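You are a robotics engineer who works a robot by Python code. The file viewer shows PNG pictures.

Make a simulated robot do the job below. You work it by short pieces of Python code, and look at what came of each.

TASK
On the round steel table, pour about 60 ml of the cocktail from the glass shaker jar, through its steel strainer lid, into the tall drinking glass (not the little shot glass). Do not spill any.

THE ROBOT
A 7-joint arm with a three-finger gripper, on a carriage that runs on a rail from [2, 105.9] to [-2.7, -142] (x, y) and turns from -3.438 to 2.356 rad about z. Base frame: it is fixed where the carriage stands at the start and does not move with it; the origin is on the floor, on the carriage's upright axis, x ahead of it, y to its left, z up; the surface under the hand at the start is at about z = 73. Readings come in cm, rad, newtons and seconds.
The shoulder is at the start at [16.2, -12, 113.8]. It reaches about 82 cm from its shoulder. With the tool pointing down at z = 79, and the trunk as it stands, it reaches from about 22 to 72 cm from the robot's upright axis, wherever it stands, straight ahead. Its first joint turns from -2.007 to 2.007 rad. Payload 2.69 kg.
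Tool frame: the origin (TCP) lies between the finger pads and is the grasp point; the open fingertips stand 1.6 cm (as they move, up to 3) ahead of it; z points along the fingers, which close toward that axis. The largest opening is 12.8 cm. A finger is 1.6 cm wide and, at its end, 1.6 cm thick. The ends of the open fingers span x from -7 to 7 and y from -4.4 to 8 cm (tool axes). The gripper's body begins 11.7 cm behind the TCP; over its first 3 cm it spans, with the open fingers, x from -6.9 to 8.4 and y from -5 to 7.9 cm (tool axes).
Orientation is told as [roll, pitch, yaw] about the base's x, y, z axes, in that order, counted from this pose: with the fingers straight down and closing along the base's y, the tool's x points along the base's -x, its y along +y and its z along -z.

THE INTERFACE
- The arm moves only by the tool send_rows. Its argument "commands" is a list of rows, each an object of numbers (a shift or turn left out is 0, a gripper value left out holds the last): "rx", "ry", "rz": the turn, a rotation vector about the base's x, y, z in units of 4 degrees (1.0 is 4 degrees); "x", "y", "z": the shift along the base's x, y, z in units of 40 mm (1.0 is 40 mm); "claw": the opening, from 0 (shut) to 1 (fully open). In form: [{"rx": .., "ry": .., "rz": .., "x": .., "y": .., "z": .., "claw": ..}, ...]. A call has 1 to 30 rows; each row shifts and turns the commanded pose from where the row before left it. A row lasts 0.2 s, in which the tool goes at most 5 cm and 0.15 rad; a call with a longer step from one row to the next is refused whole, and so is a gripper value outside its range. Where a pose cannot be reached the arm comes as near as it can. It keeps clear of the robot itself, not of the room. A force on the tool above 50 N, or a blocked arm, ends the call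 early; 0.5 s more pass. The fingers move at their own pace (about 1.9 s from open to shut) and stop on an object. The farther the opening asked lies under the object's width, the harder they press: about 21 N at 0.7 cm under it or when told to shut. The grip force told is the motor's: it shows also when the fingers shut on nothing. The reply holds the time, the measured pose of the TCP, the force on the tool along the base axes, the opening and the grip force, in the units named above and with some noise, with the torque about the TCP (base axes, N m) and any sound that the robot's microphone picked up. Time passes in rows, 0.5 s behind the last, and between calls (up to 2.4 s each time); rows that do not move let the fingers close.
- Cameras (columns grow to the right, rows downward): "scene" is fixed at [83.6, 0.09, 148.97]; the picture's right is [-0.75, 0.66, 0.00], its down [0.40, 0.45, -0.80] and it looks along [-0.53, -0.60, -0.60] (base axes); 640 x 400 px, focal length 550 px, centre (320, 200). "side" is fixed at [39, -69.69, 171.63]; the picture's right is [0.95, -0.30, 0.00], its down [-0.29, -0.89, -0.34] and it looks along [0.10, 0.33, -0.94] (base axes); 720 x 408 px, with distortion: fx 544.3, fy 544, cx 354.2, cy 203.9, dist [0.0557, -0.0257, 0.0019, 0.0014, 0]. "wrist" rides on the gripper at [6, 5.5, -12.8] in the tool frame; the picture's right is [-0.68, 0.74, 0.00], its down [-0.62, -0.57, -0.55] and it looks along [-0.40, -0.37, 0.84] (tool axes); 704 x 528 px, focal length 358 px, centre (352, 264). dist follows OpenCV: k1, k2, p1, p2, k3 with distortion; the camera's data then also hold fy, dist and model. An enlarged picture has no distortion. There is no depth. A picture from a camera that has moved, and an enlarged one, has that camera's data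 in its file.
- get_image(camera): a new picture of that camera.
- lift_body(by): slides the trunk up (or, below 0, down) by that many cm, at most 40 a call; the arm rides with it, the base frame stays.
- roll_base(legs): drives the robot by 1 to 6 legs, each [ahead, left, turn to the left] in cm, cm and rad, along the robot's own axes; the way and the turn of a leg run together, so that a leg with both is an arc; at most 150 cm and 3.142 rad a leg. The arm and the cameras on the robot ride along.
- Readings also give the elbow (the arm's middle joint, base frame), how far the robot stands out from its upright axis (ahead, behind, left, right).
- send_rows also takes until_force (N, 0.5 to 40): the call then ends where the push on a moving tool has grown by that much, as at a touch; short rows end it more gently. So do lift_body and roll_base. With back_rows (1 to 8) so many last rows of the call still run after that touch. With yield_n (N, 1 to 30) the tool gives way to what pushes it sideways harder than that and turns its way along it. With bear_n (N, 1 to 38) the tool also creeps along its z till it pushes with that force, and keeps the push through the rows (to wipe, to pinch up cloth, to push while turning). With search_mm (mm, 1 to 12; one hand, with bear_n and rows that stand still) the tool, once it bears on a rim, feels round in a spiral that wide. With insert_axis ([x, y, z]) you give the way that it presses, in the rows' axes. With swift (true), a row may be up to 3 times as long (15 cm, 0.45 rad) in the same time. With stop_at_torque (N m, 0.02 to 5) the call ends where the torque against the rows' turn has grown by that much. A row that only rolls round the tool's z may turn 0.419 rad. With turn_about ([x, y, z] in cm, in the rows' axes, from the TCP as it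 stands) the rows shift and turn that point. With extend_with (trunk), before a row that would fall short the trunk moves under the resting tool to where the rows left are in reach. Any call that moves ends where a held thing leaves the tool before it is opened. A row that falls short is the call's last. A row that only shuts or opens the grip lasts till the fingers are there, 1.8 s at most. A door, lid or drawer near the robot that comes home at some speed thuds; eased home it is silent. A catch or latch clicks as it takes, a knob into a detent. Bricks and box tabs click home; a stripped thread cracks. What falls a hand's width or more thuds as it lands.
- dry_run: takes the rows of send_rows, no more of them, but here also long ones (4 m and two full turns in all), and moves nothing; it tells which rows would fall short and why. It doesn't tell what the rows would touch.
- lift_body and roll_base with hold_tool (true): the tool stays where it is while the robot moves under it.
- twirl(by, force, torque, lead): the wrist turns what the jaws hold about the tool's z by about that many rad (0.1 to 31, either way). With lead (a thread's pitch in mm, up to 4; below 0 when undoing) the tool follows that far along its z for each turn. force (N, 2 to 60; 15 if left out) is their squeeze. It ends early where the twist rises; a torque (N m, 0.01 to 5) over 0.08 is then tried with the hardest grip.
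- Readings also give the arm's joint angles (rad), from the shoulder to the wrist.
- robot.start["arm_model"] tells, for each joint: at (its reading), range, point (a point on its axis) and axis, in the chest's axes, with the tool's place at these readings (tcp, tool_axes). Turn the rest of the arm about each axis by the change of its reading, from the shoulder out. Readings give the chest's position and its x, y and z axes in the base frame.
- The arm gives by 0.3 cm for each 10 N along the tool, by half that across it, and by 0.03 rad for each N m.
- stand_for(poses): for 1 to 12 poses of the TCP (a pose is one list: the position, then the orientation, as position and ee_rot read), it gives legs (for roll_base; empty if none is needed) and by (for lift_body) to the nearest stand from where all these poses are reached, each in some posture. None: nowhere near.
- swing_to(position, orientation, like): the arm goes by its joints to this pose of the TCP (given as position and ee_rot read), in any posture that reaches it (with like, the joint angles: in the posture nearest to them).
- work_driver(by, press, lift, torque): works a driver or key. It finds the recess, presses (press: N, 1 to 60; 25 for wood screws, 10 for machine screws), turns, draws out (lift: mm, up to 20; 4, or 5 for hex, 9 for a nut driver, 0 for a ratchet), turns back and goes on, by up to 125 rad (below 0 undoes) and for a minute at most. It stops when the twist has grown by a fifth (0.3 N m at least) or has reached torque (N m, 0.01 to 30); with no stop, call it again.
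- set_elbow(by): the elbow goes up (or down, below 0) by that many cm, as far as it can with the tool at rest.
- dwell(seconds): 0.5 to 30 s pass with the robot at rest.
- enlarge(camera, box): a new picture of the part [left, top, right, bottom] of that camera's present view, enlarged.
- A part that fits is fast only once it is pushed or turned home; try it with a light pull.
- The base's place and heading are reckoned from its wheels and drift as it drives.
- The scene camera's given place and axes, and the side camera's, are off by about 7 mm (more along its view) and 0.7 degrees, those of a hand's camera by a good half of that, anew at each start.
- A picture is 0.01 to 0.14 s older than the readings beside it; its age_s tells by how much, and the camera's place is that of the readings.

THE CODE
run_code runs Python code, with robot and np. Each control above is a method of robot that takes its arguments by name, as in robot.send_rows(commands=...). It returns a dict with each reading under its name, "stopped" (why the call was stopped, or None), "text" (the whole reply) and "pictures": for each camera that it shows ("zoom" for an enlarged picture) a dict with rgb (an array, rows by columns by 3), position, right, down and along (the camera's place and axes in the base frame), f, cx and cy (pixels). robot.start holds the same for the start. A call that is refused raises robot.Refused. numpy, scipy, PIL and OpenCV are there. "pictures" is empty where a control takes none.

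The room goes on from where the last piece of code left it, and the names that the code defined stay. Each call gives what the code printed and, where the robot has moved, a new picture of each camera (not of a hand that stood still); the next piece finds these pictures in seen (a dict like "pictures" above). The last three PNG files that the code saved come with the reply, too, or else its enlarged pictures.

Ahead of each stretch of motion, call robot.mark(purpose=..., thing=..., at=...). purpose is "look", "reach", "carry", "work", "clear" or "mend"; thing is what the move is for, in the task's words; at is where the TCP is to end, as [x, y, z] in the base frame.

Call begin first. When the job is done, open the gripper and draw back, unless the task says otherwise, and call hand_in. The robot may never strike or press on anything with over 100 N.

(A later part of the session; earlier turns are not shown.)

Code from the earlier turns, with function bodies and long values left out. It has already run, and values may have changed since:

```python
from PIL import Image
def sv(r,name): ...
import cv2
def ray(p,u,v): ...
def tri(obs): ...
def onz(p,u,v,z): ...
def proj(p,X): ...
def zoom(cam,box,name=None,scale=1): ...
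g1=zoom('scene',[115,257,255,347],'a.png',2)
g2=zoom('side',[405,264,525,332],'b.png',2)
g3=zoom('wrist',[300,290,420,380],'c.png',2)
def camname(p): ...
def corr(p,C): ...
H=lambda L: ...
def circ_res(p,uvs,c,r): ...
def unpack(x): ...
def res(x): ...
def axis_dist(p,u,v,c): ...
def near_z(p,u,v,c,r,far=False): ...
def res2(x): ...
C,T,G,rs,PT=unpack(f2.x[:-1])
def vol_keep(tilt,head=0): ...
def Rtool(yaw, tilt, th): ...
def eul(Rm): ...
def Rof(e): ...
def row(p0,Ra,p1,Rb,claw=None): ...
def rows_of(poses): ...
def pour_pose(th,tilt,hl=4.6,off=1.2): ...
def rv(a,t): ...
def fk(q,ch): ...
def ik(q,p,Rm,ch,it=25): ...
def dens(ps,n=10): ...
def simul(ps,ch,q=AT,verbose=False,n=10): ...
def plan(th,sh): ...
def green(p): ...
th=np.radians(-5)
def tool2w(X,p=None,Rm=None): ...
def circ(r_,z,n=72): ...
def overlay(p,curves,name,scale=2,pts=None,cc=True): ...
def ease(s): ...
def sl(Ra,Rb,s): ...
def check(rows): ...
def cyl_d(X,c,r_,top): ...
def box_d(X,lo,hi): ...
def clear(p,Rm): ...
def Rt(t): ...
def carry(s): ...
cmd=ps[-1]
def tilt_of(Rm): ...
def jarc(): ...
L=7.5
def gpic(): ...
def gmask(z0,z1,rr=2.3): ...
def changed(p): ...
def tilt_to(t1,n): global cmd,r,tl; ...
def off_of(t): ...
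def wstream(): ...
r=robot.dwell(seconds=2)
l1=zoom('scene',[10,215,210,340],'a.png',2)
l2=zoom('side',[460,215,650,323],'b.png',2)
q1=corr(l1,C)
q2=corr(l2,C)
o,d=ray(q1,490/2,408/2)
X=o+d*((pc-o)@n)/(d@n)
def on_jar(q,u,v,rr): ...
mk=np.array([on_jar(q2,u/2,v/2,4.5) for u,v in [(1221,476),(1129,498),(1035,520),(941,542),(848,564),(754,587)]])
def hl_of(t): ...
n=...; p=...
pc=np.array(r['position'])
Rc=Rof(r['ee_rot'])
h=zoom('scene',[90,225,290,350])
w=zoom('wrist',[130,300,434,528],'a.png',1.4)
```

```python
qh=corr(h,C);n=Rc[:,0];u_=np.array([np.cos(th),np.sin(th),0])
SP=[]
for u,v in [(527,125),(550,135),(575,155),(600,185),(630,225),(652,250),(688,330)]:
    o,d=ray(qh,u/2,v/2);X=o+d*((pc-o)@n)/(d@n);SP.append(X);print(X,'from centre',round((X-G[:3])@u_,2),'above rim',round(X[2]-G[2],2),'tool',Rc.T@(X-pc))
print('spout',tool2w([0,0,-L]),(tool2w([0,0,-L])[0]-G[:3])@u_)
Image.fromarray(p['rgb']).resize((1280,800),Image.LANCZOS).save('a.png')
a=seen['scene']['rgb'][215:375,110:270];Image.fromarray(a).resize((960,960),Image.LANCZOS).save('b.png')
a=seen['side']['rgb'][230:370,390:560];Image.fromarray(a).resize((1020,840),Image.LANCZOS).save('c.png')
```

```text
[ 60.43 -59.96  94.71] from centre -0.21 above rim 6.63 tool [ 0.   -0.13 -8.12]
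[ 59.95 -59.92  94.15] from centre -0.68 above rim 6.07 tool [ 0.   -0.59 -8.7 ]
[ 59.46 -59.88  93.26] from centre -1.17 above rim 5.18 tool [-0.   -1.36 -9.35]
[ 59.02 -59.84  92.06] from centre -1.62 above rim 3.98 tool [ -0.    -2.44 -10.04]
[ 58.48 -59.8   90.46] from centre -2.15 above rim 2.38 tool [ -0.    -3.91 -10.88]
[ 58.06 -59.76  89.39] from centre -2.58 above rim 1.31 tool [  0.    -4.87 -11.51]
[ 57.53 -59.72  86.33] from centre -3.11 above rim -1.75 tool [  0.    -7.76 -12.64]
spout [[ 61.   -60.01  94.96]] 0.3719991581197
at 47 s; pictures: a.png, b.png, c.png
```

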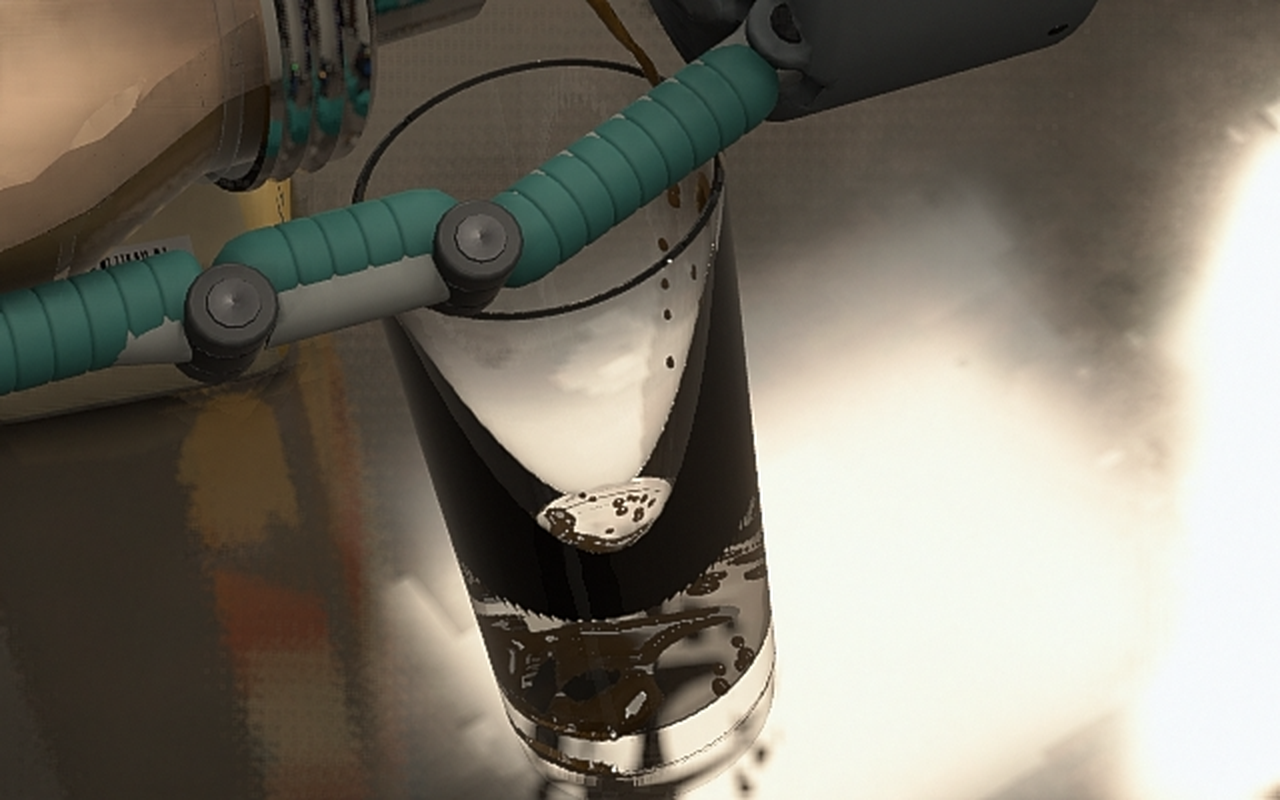

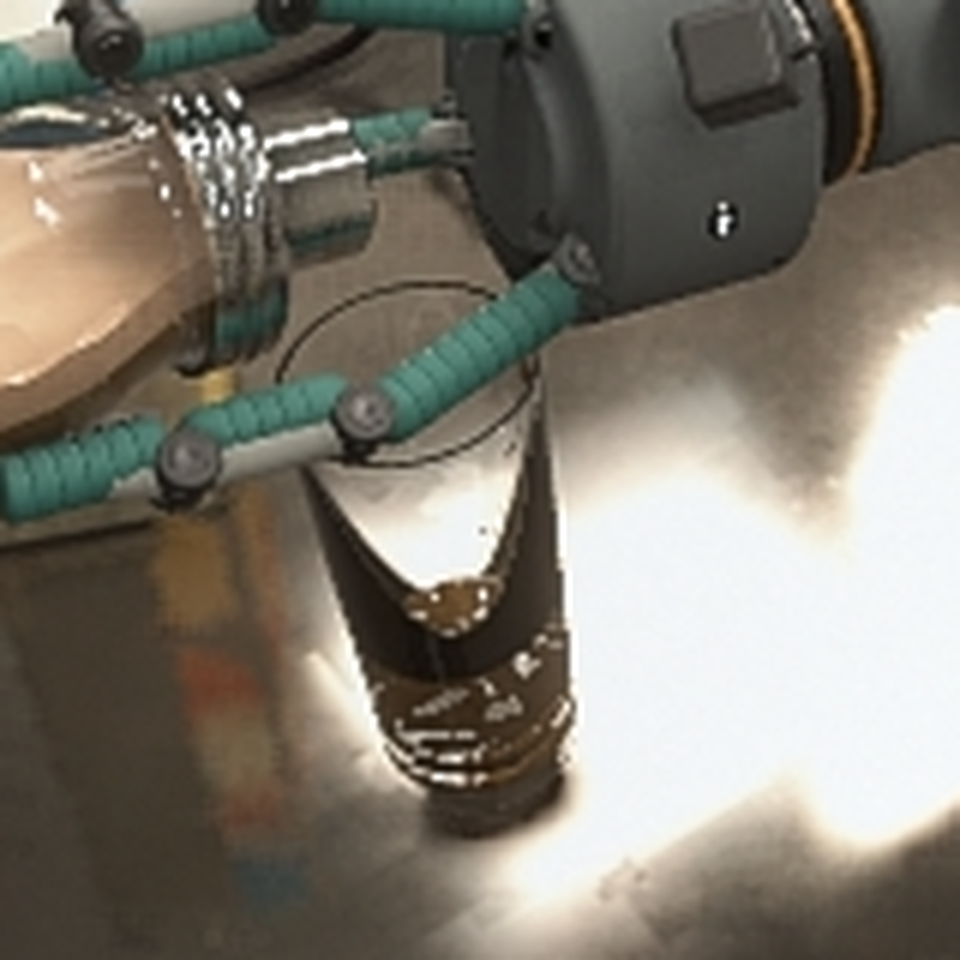

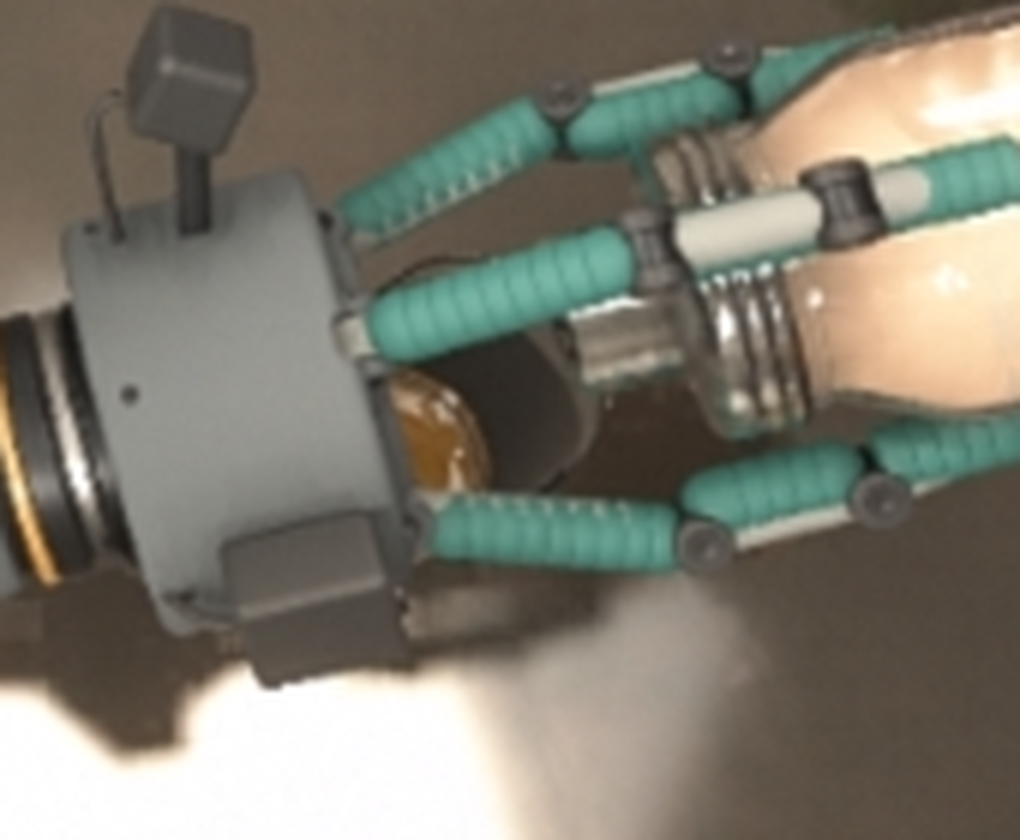

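```python
qw=corr(w,C)
for u,v in [(710,537),(700,570),(685,605),(650,670),(620,736)]:
    o,d=ray(qw,u/1.4,v/1.4);X=o+d*((pc-o)@n-0.1)/(d@n);print('tool',Rc.T@(X-pc),'from centre',round((X-G[:3])@u_,2),round(X[2]-G[2],2))
qp=corr(p,C)
for u,v in [(600,10),(630,45),(652,75),(702,190),(673,195),(663,245),(665,283),(667,315),(669,362)]:
    o,d=ray(qp,u/2,v/2);X=o+d*((pc-o)@n)/(d@n);print('p tool',Rc.T@(X-pc),'from centre',round((X-G[:3])@u_,2),round(X[2]-G[2],2))
h0=h
m1=zoom('scene',[130,290,250,365]);overlay(m1,[circ(rr,z)[:1]+[G[0],G[1],0] for rr,z in((0,75),)],'a.png')
m2=zoom('scene',[140,200,260,275]);overlay(m2,[tool2w(circ(5,-11.7)),tool2w(circ(5,-12.5))],'b.png')
m3=zoom('side',[380,230,600,380],'c.png',2)
```

```text
tool [-0.1  -0.04 -8.18] from centre -0.29 6.71
tool [-0.1  -0.13 -8.38] from centre -0.46 6.58
tool [-0.1  -0.27 -8.56] from centre -0.62 6.4
tool [-0.1  -0.6  -8.88] from centre -0.86 6.02
tool [-0.1  -0.86 -9.2 ] from centre -1.12 5.7
p tool [  0.    -2.96 -10.3 ] from centre -1.78 3.42
p tool [ -0.    -3.96 -10.94] from centre -2.21 2.31
p tool [ -0.    -4.81 -11.43] from centre -2.51 1.38
p tool [  0.    -7.96 -12.63] from centre -3.05 -1.94
p tool [  0.    -7.87 -12.03] from centre -2.48 -1.74
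p tool [  0.    -9.05 -11.89] from centre -2.11 -2.86
p tool [  0.   -10.03 -11.99] from centre -2.01 -3.84
p tool [ -0.   -10.86 -12.08] from centre -1.93 -4.67
p tool [ -0.   -12.09 -12.19] from centre -1.79 -5.91
at 48 s; pictures: a.png, b.png, c.png
```

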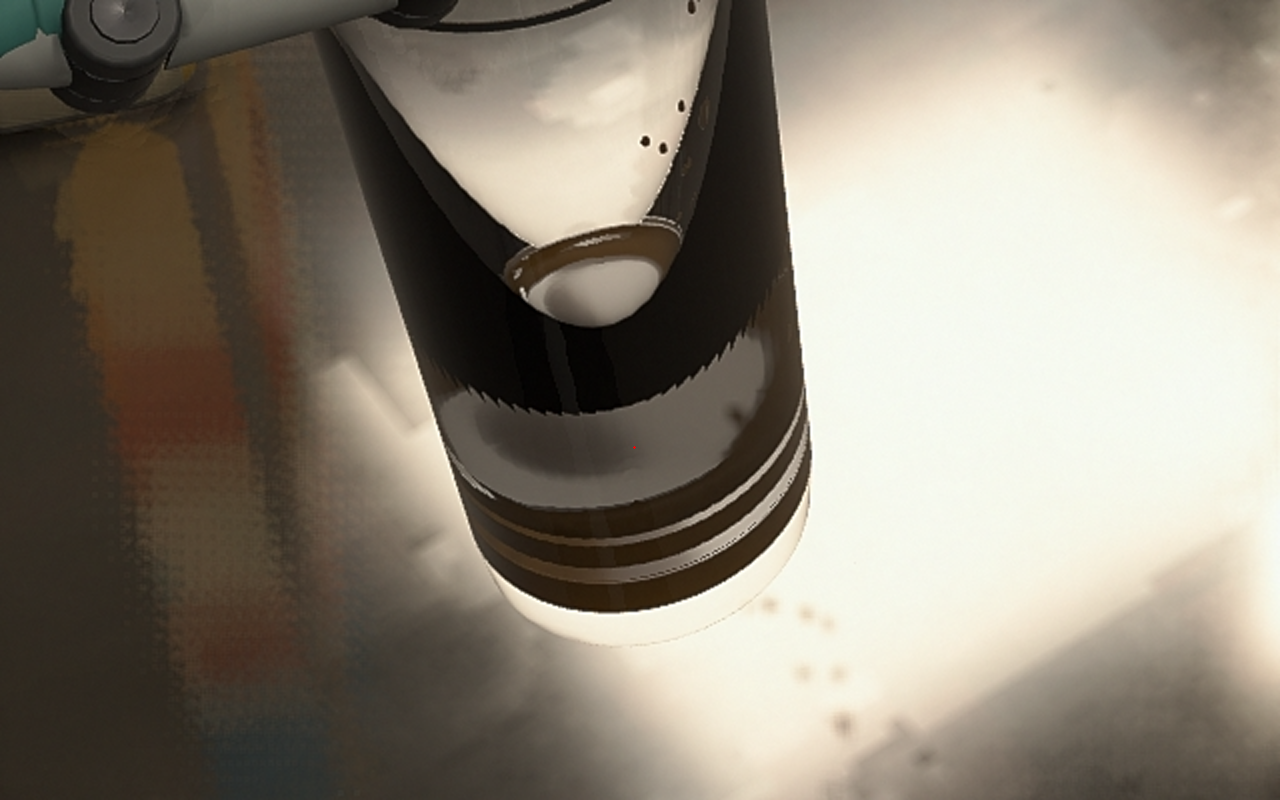

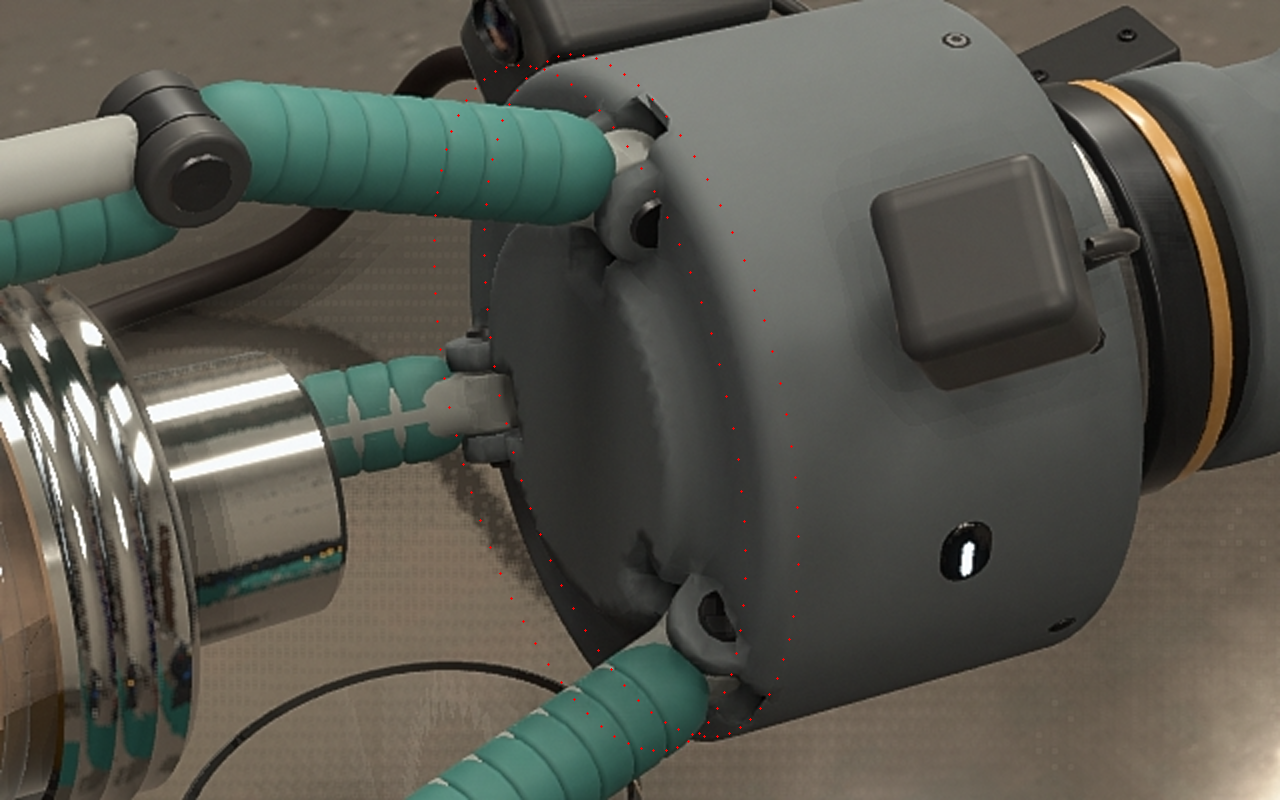

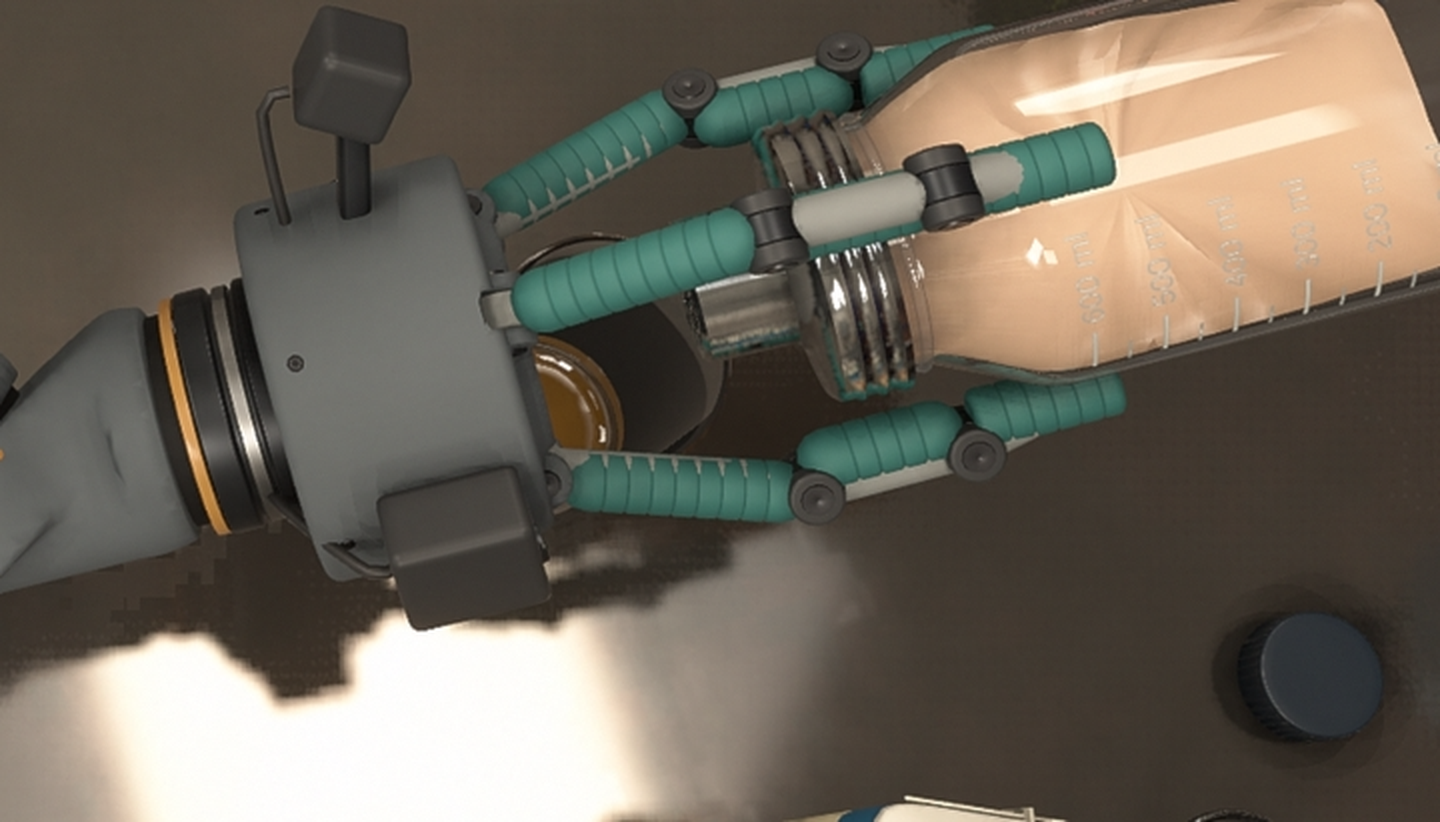

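```python
print('outer',[axis_dist(g1,u/2,v/2,G) for u,v in [(403,300),(779,220),(455,460),(800,400),(500,600),(815,560),(540,720),(828,680)]])
print('outer m1',[axis_dist(m1,u/2,v/2,G) for u,v in [(330,60),(772,40),(400,290),(795,270),(455,460),(808,420),(483,555),(811,480)]])
for rr in (2.5,2.7):
    print(rr,'m1',[near_z(m1,635/2,v/2,G,rr) for v in (502,538,578,610,645)],'empty',[near_z(g1,680/2,v/2,G,rr) for v in (758,798)],[near_z(g3,700/2,v/2,G,rr) for v in (91,127,168)])
def gl(rr,z): return circ(rr,z,120)+[G[0],G[1],0]
m4=zoom('scene',[150,303,226,351]);overlay(m4,[gl(2.5,74.5),gl(2.57,75.5)],'a.png')
Image.fromarray(m4['rgb']).resize((1280,800),Image.LANCZOS).save('b.png')
overlay(g2,[gl(2.5,74.5),gl(2.67,73),gl(3.22,G[2])],'c.png')
```

```text
outer [(-3.3, 86.36), (3.26, 86.11), (-3.09, 82.12), (3.06, 81.46), (-2.91, 78.2), (2.81, 77.09), (-2.72, 74.66), (2.64, 73.63)]
outer m1 [(-3.1, 85.17), (3.19, 83.37), (-2.91, 80.0), (2.92, 78.23), (-2.71, 75.91), (2.7, 74.7), (-2.63, 73.55), (2.58, 73.25)]
2.5 m1 [76.64, 75.81, 74.87, 74.1, 73.25] empty [75.35, 74.21] [73.21, 74.23, 75.37]
2.7 m1 [76.87, 76.04, 75.11, 74.35, 73.5] empty [75.59, 74.46] [73.46, 74.48, 75.61]
at 48 s; pictures: a.png, b.png, c.png
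```

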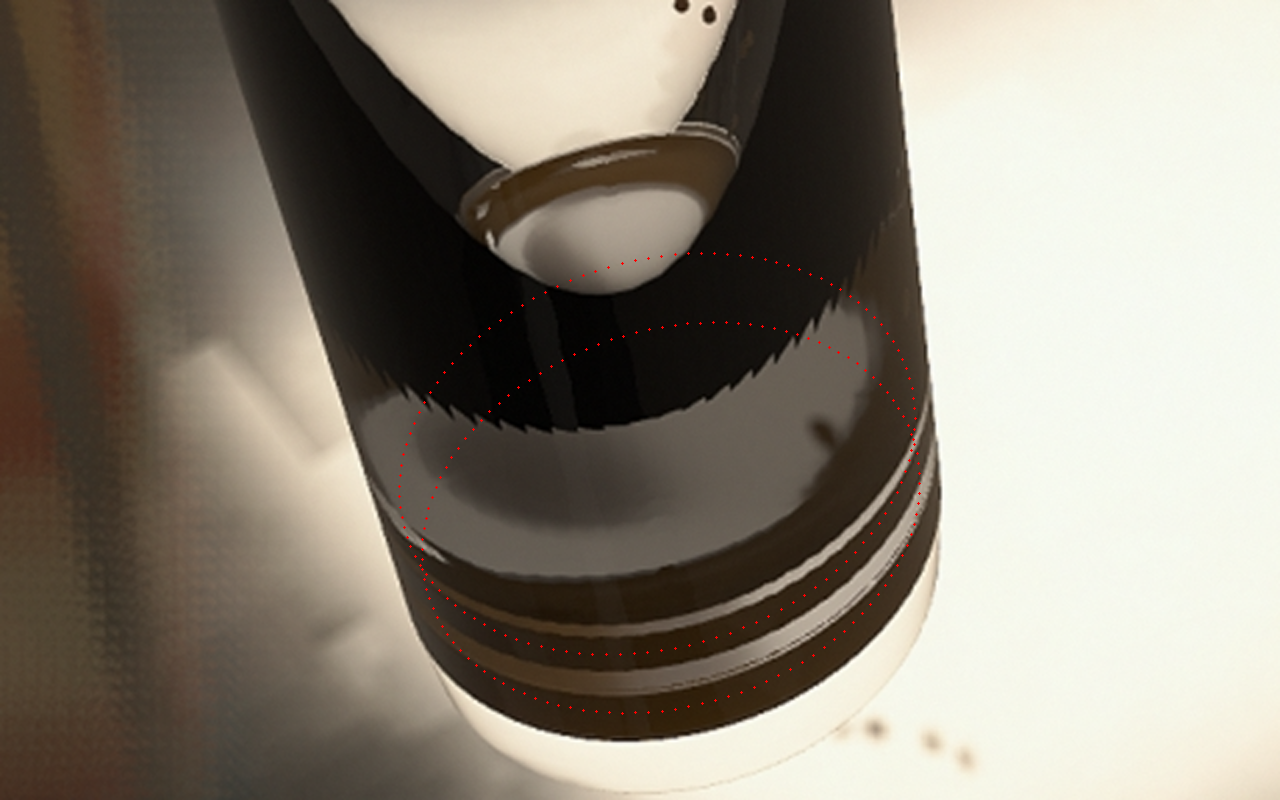

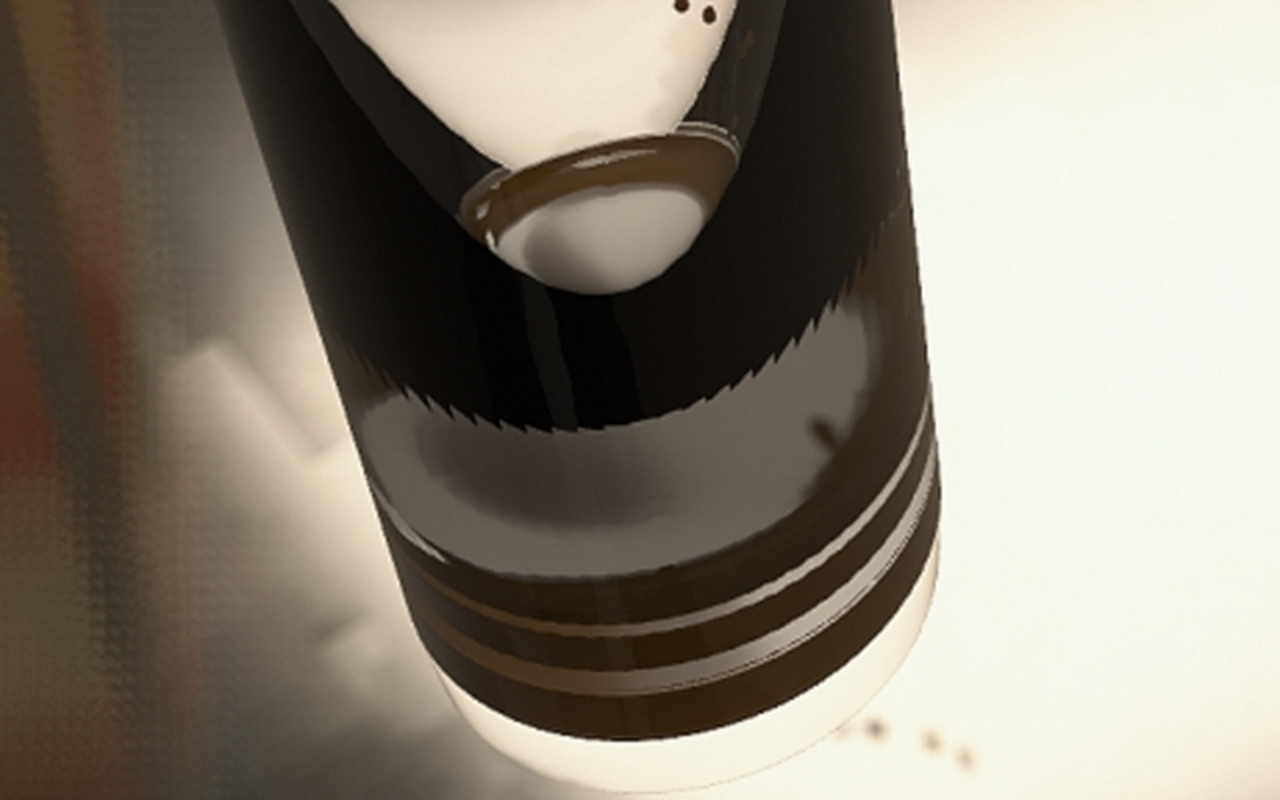

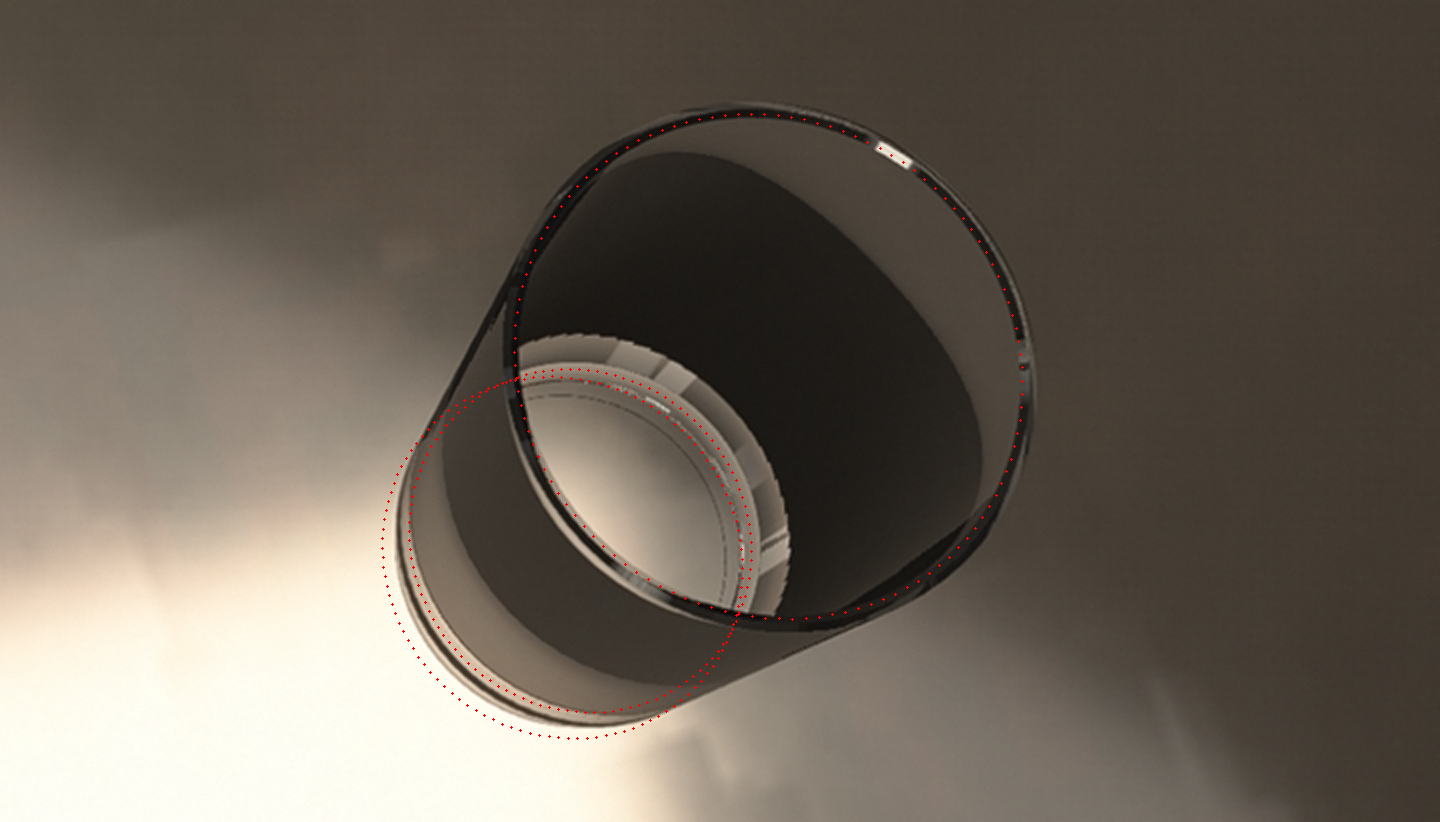

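```python
def off_of(t): return 2.1
def hl_of(t): return float(np.interp(t,[101.5,106],[5.55,6.0]))
print([(t,round(clear(*pour_pose(th,t,hl_of(t)-.12,2.3))[0],2)) for t in (101.5,103,105,106)])
tgt=pour_pose(th,101.5,hl_of(101.5),2.1)
ps=[(cmd[0]+(tgt[0]-cmd[0])*ease(s),cmd[1]) for s in np.linspace(0,1,6)]
robot.mark(purpose='work',thing='cocktail from the glass shaker jar into the tall drinking glass',at=[float(v) for v in pour_pose(th,104.5,hl_of(104.5),2.1)[0]])
r=robot.send_rows(commands=rows_of(ps));cmd=ps[-1]
log=[]
def step(t1,n):
    tilt_to(t1,n);p=zoom('scene',[105,225,265,355]);log.append((t1,r,p))
    print(t1,r['time_s'],r['position'],round(tilt_of(Rof(r['ee_rot'])),2),r['wrist_force'],r['stopped'])
def montage(k,name):
    Image.fromarray(np.concatenate([cv2.resize(x[2]['rgb'][:,150:490],None,fx=1.7,fy=1.7,interpolation=cv2.INTER_CUBIC) for x in log[-k:]],1)).save(name)
for t1 in (101.9,102.3): step(t1,8)
montage(2,'a.png')
```

```text
[(101.5, np.float64(0.85)), (103, np.float64(0.84)), (105, np.float64(0.72)), (106, np.float64(0.68))]
101.9 51.8 [69.77, -60.81, 96.67] 102.22 [0.3, 0.8, -6.5] None
102.3 54.0 [69.76, -60.85, 96.69] 102.56 [-0.7, 0.4, -6.9] None
at 54 s; pictures: scene, wrist, side, a.png
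```

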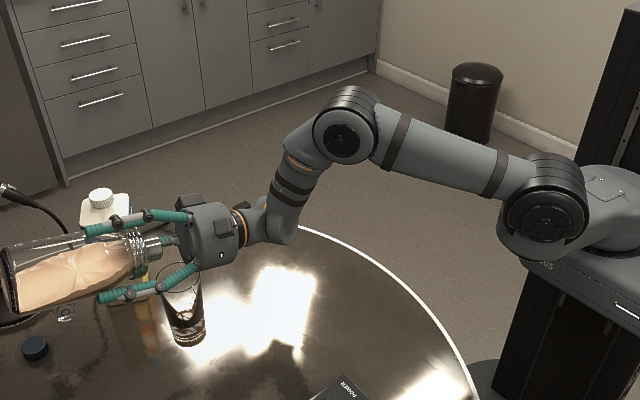

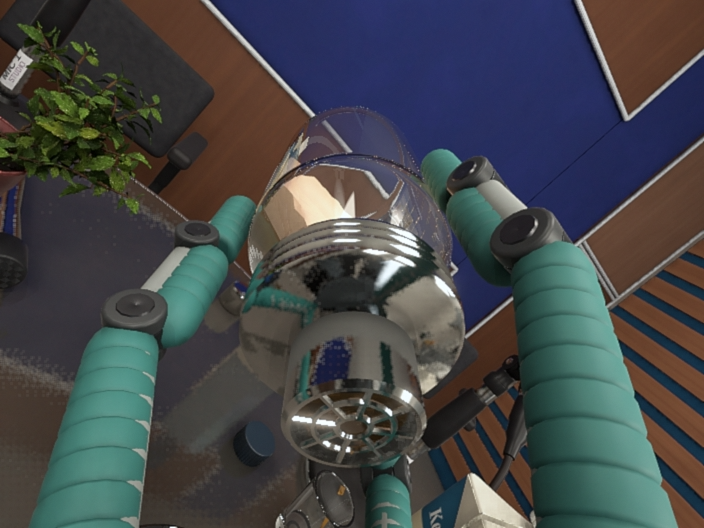

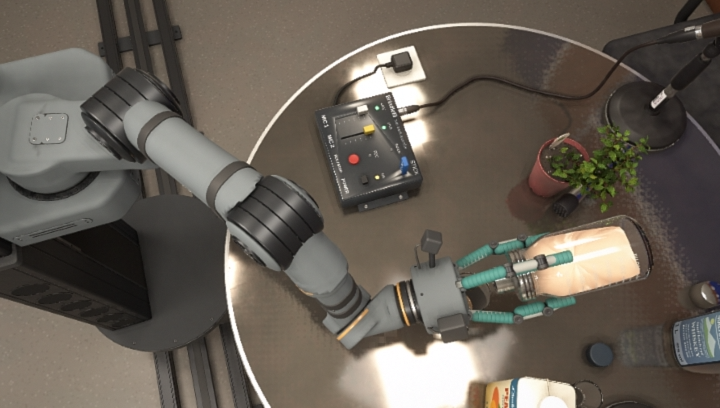

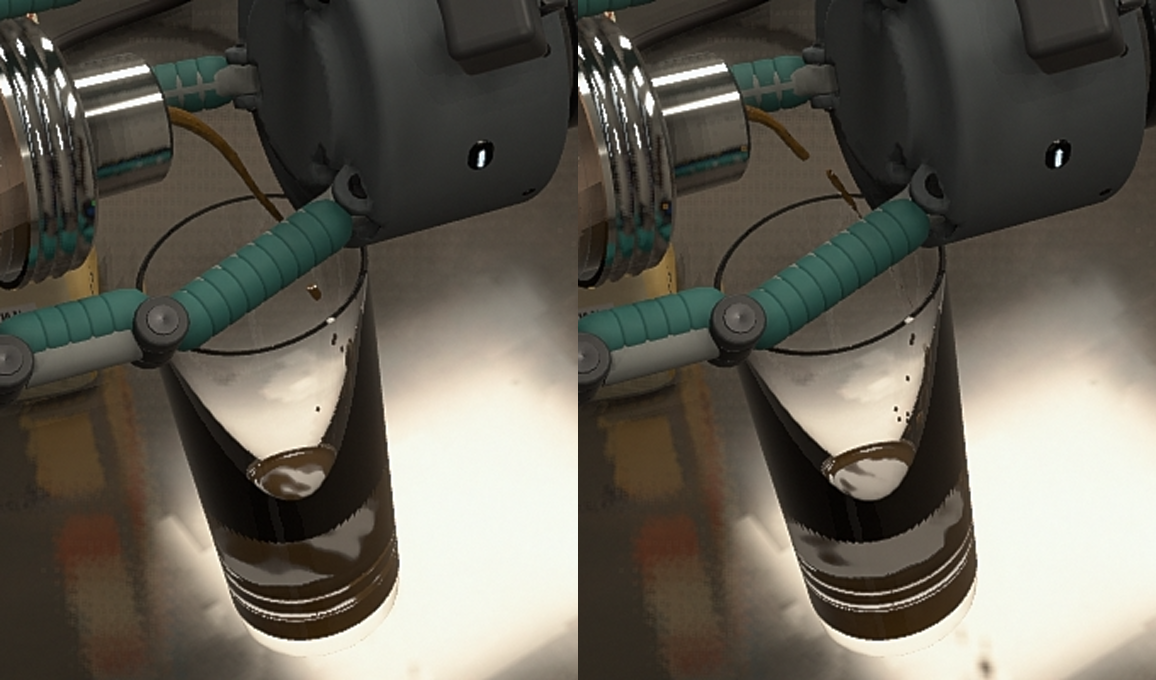

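```python
r=robot.dwell(seconds=6);print(r['time_s'],r['mean force'],tilt_of(Rof(r['ee_rot'])))
m5=zoom('scene',[150,303,226,351],'b.png',2)
zoom('scene',[105,225,265,355],'a.png',2)
for hd in (1.85,2.0): print([(t,round(vol_keep(t,hd))) for t in (100,101,102,103,104,105,106,107,108)])
```

```text
60.8 [-0.03, -0.05, -6.59] 102.55943894614305
[(100, 223), (101, 201), (102, 180), (103, 160), (104, 143), (105, 128), (106, 115), (107, 103), (108, 93)]
[(100, 242), (101, 220), (102, 198), (103, 178), (104, 159), (105, 143), (106, 129), (107, 116), (108, 106)]
at 61 s; pictures: scene, wrist, side, b.png, a.png
```

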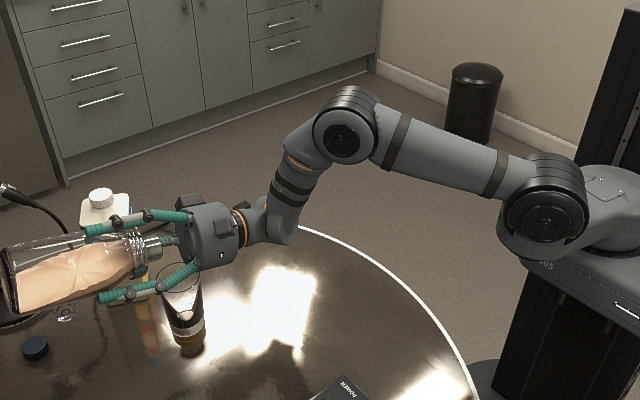

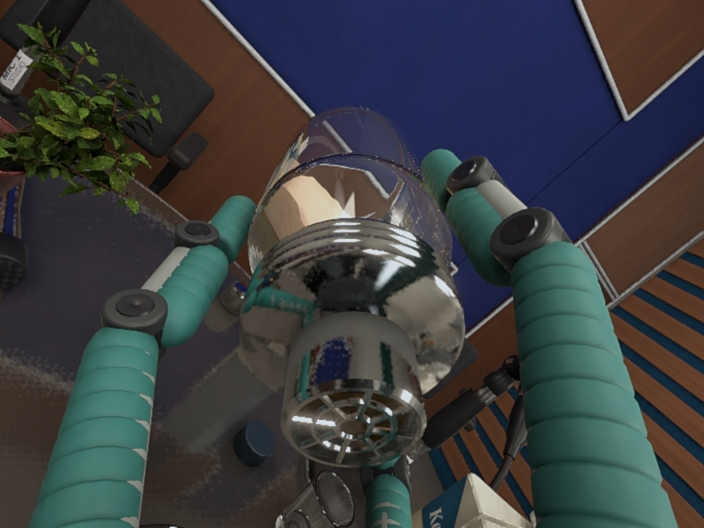

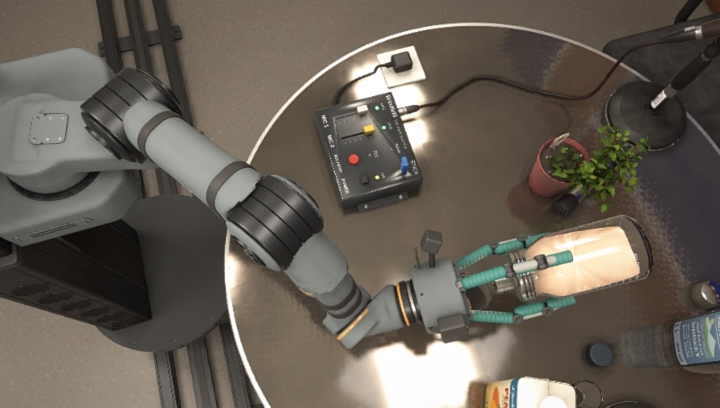

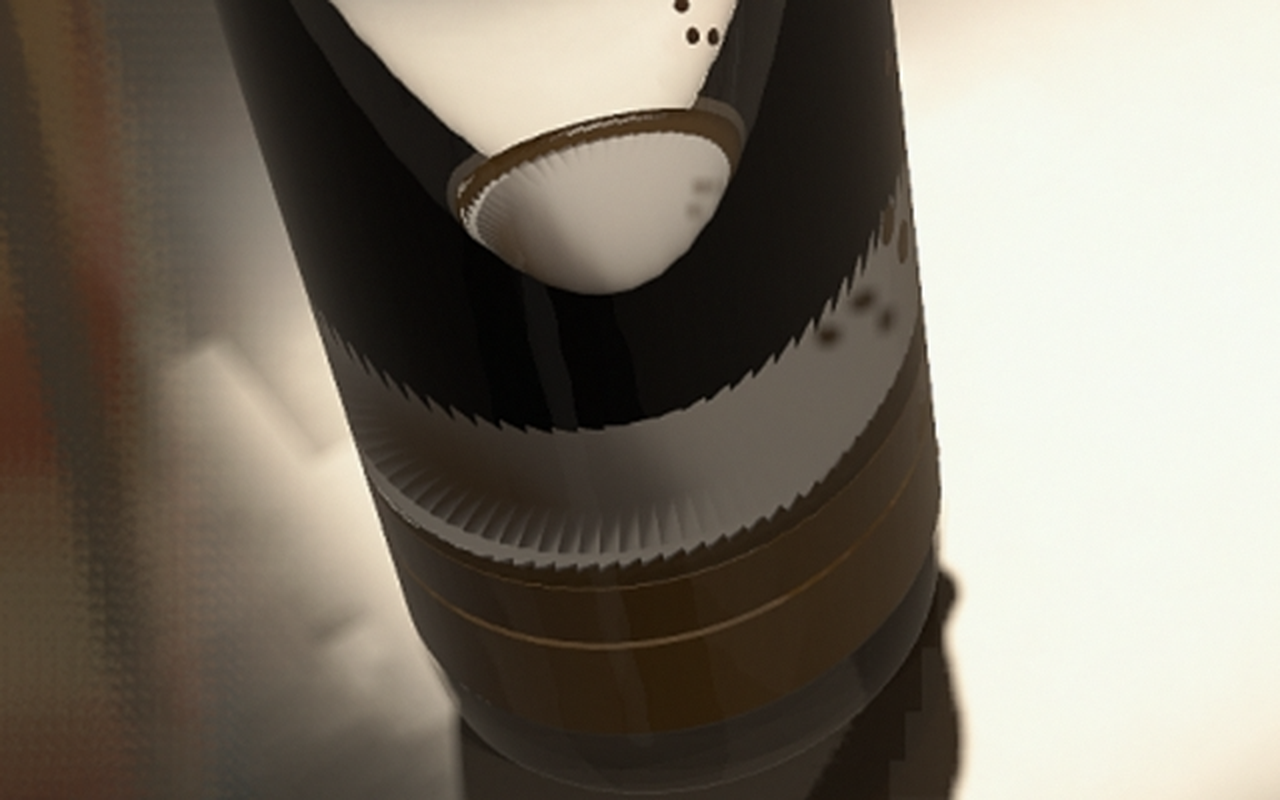

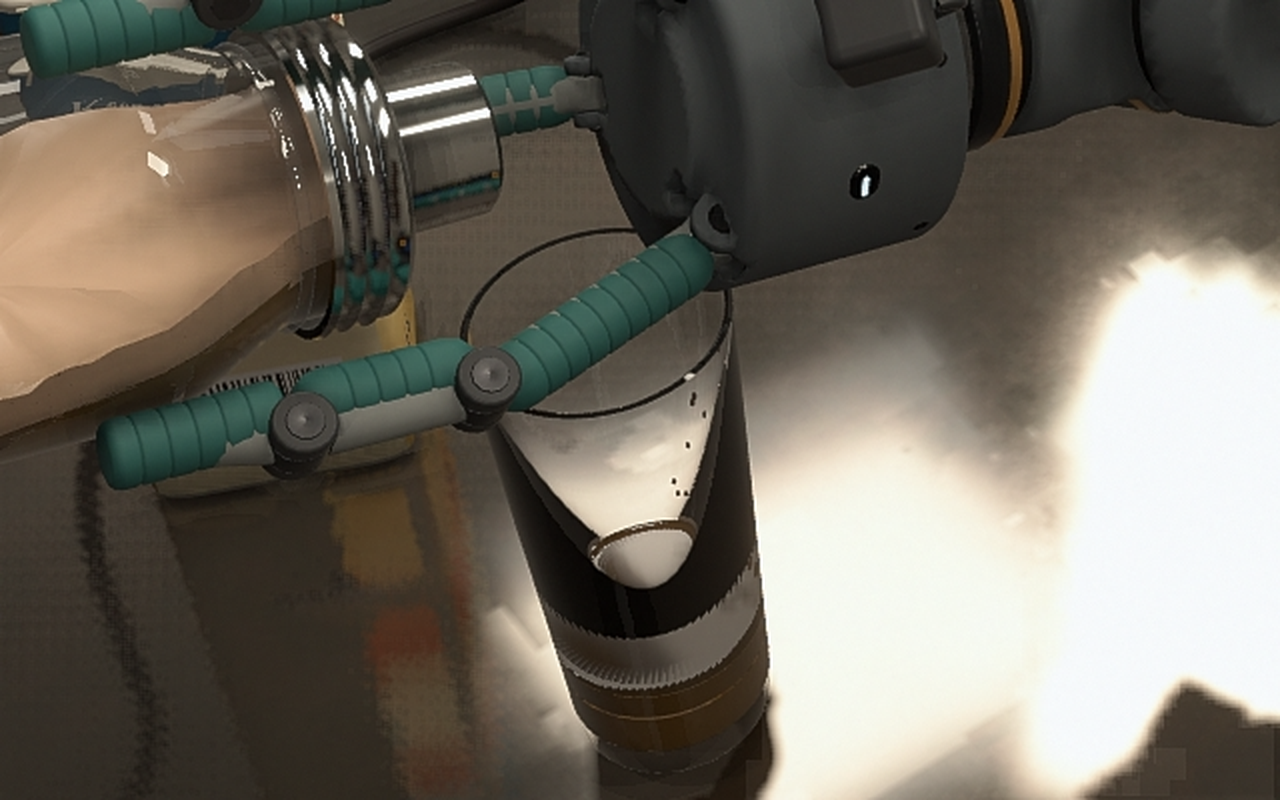

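```python
def rin_g(z): return np.interp(z,[73,88.08],[2.6,3.38])-0.17
def lev(p,u,v,far=False):
    z=76
    for _ in range(6): z=near_z(p,u/2,v/2,G,rin_g(z),far)
    return z
print('near',[lev(m5,625,v) for v in (588,647,736)],'far',lev(m5,600,115,True))
print('empty near',[lev(g1,680,v) for v in (758,798)],'far',lev(g1,645,491,True),lev(g1,645,503,True))
def gvol(z0,z1): z=np.linspace(z0,z1,100);return float(np.trapezoid(np.pi*rin_g(z)**2,z))
print(gvol(74.15,75.6),gvol(74.15,76.5))
overlay(m5,[gl(rin_g(75.6),75.6),gl(rin_g(76.5),76.5)],'a.png')
m6=zoom('side',[420,265,520,335]);overlay(m6,[gl(rin_g(75.6),75.6)],'b.png')
```

```text
near [76.56, 75.61, 74.12] far 77.65
empty near [75.42, 74.2] far 77.11 76.8
29.090709803722348 48.02511446446022
at 61 s; pictures: a.png, b.png
```

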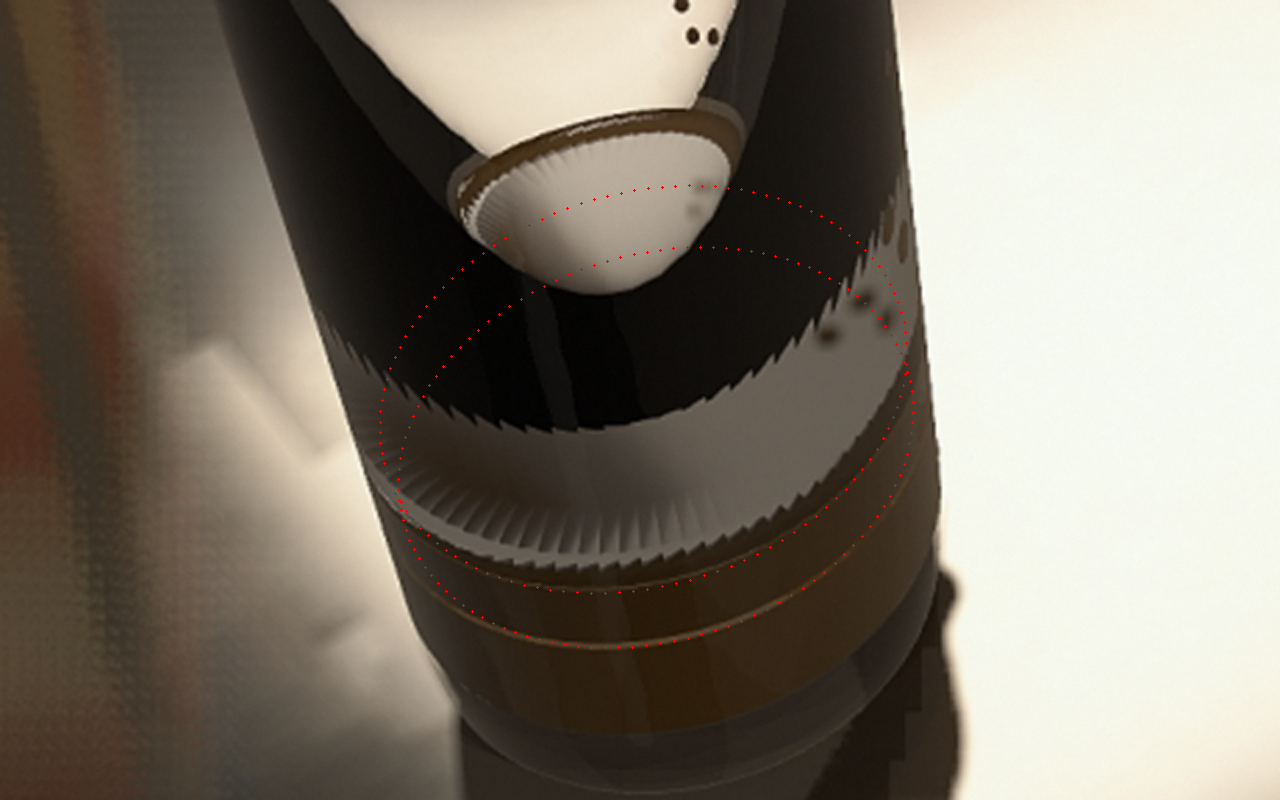

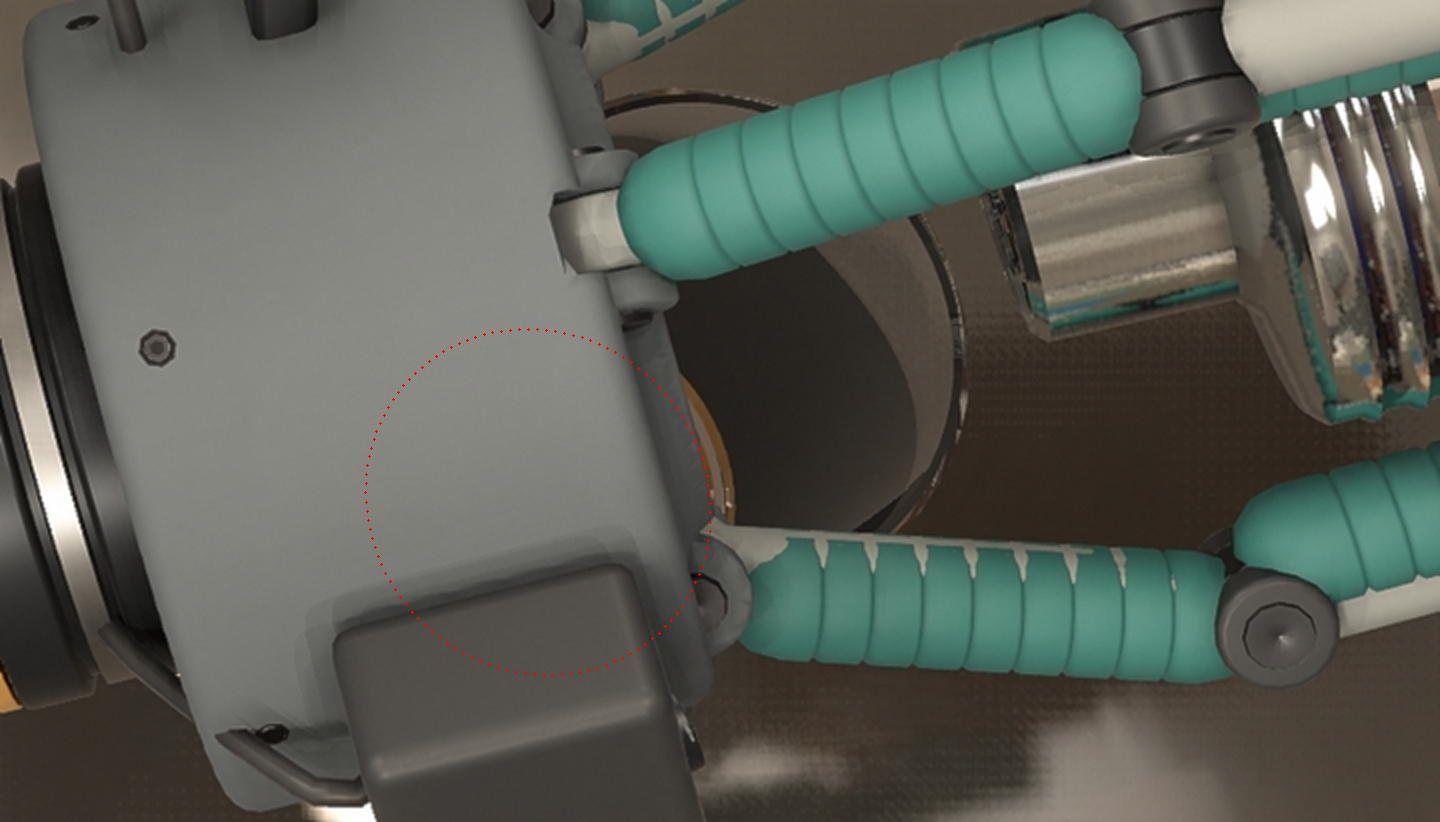

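```python
for t1 in (102.65,103.0,103.35,103.7): step(t1,8)
Image.fromarray(np.concatenate([x[2]['rgb'][:,150:490] for x in log[-4:]],1)).save('a.png')
r=robot.dwell(seconds=2)
r=robot.dwell(seconds=6);print(r['time_s'],r['mean force'],tilt_of(Rof(r['ee_rot'])))
m7=zoom('scene',[150,303,226,351],'b.png',2)
```

```text
102.65 62.7 [69.84, -60.73, 96.89] 102.73 [0.4, 0.0, -6.5] None
103.0 64.7 [69.89, -60.83, 97.01] 103.36 [0.2, -1.5, -6.2] None
103.35 66.7 [69.72, -60.74, 97.02] 103.3 [0.7, -1.1, -6.3] None
103.7 68.7 [69.69, -60.7, 96.99] 103.48 [1.2, 0.5, -6.7] None
77.3 [0.04, 0.03, -6.37] 103.47615034002362
at 77 s; pictures: scene, wrist, side, a.png, b.png
```

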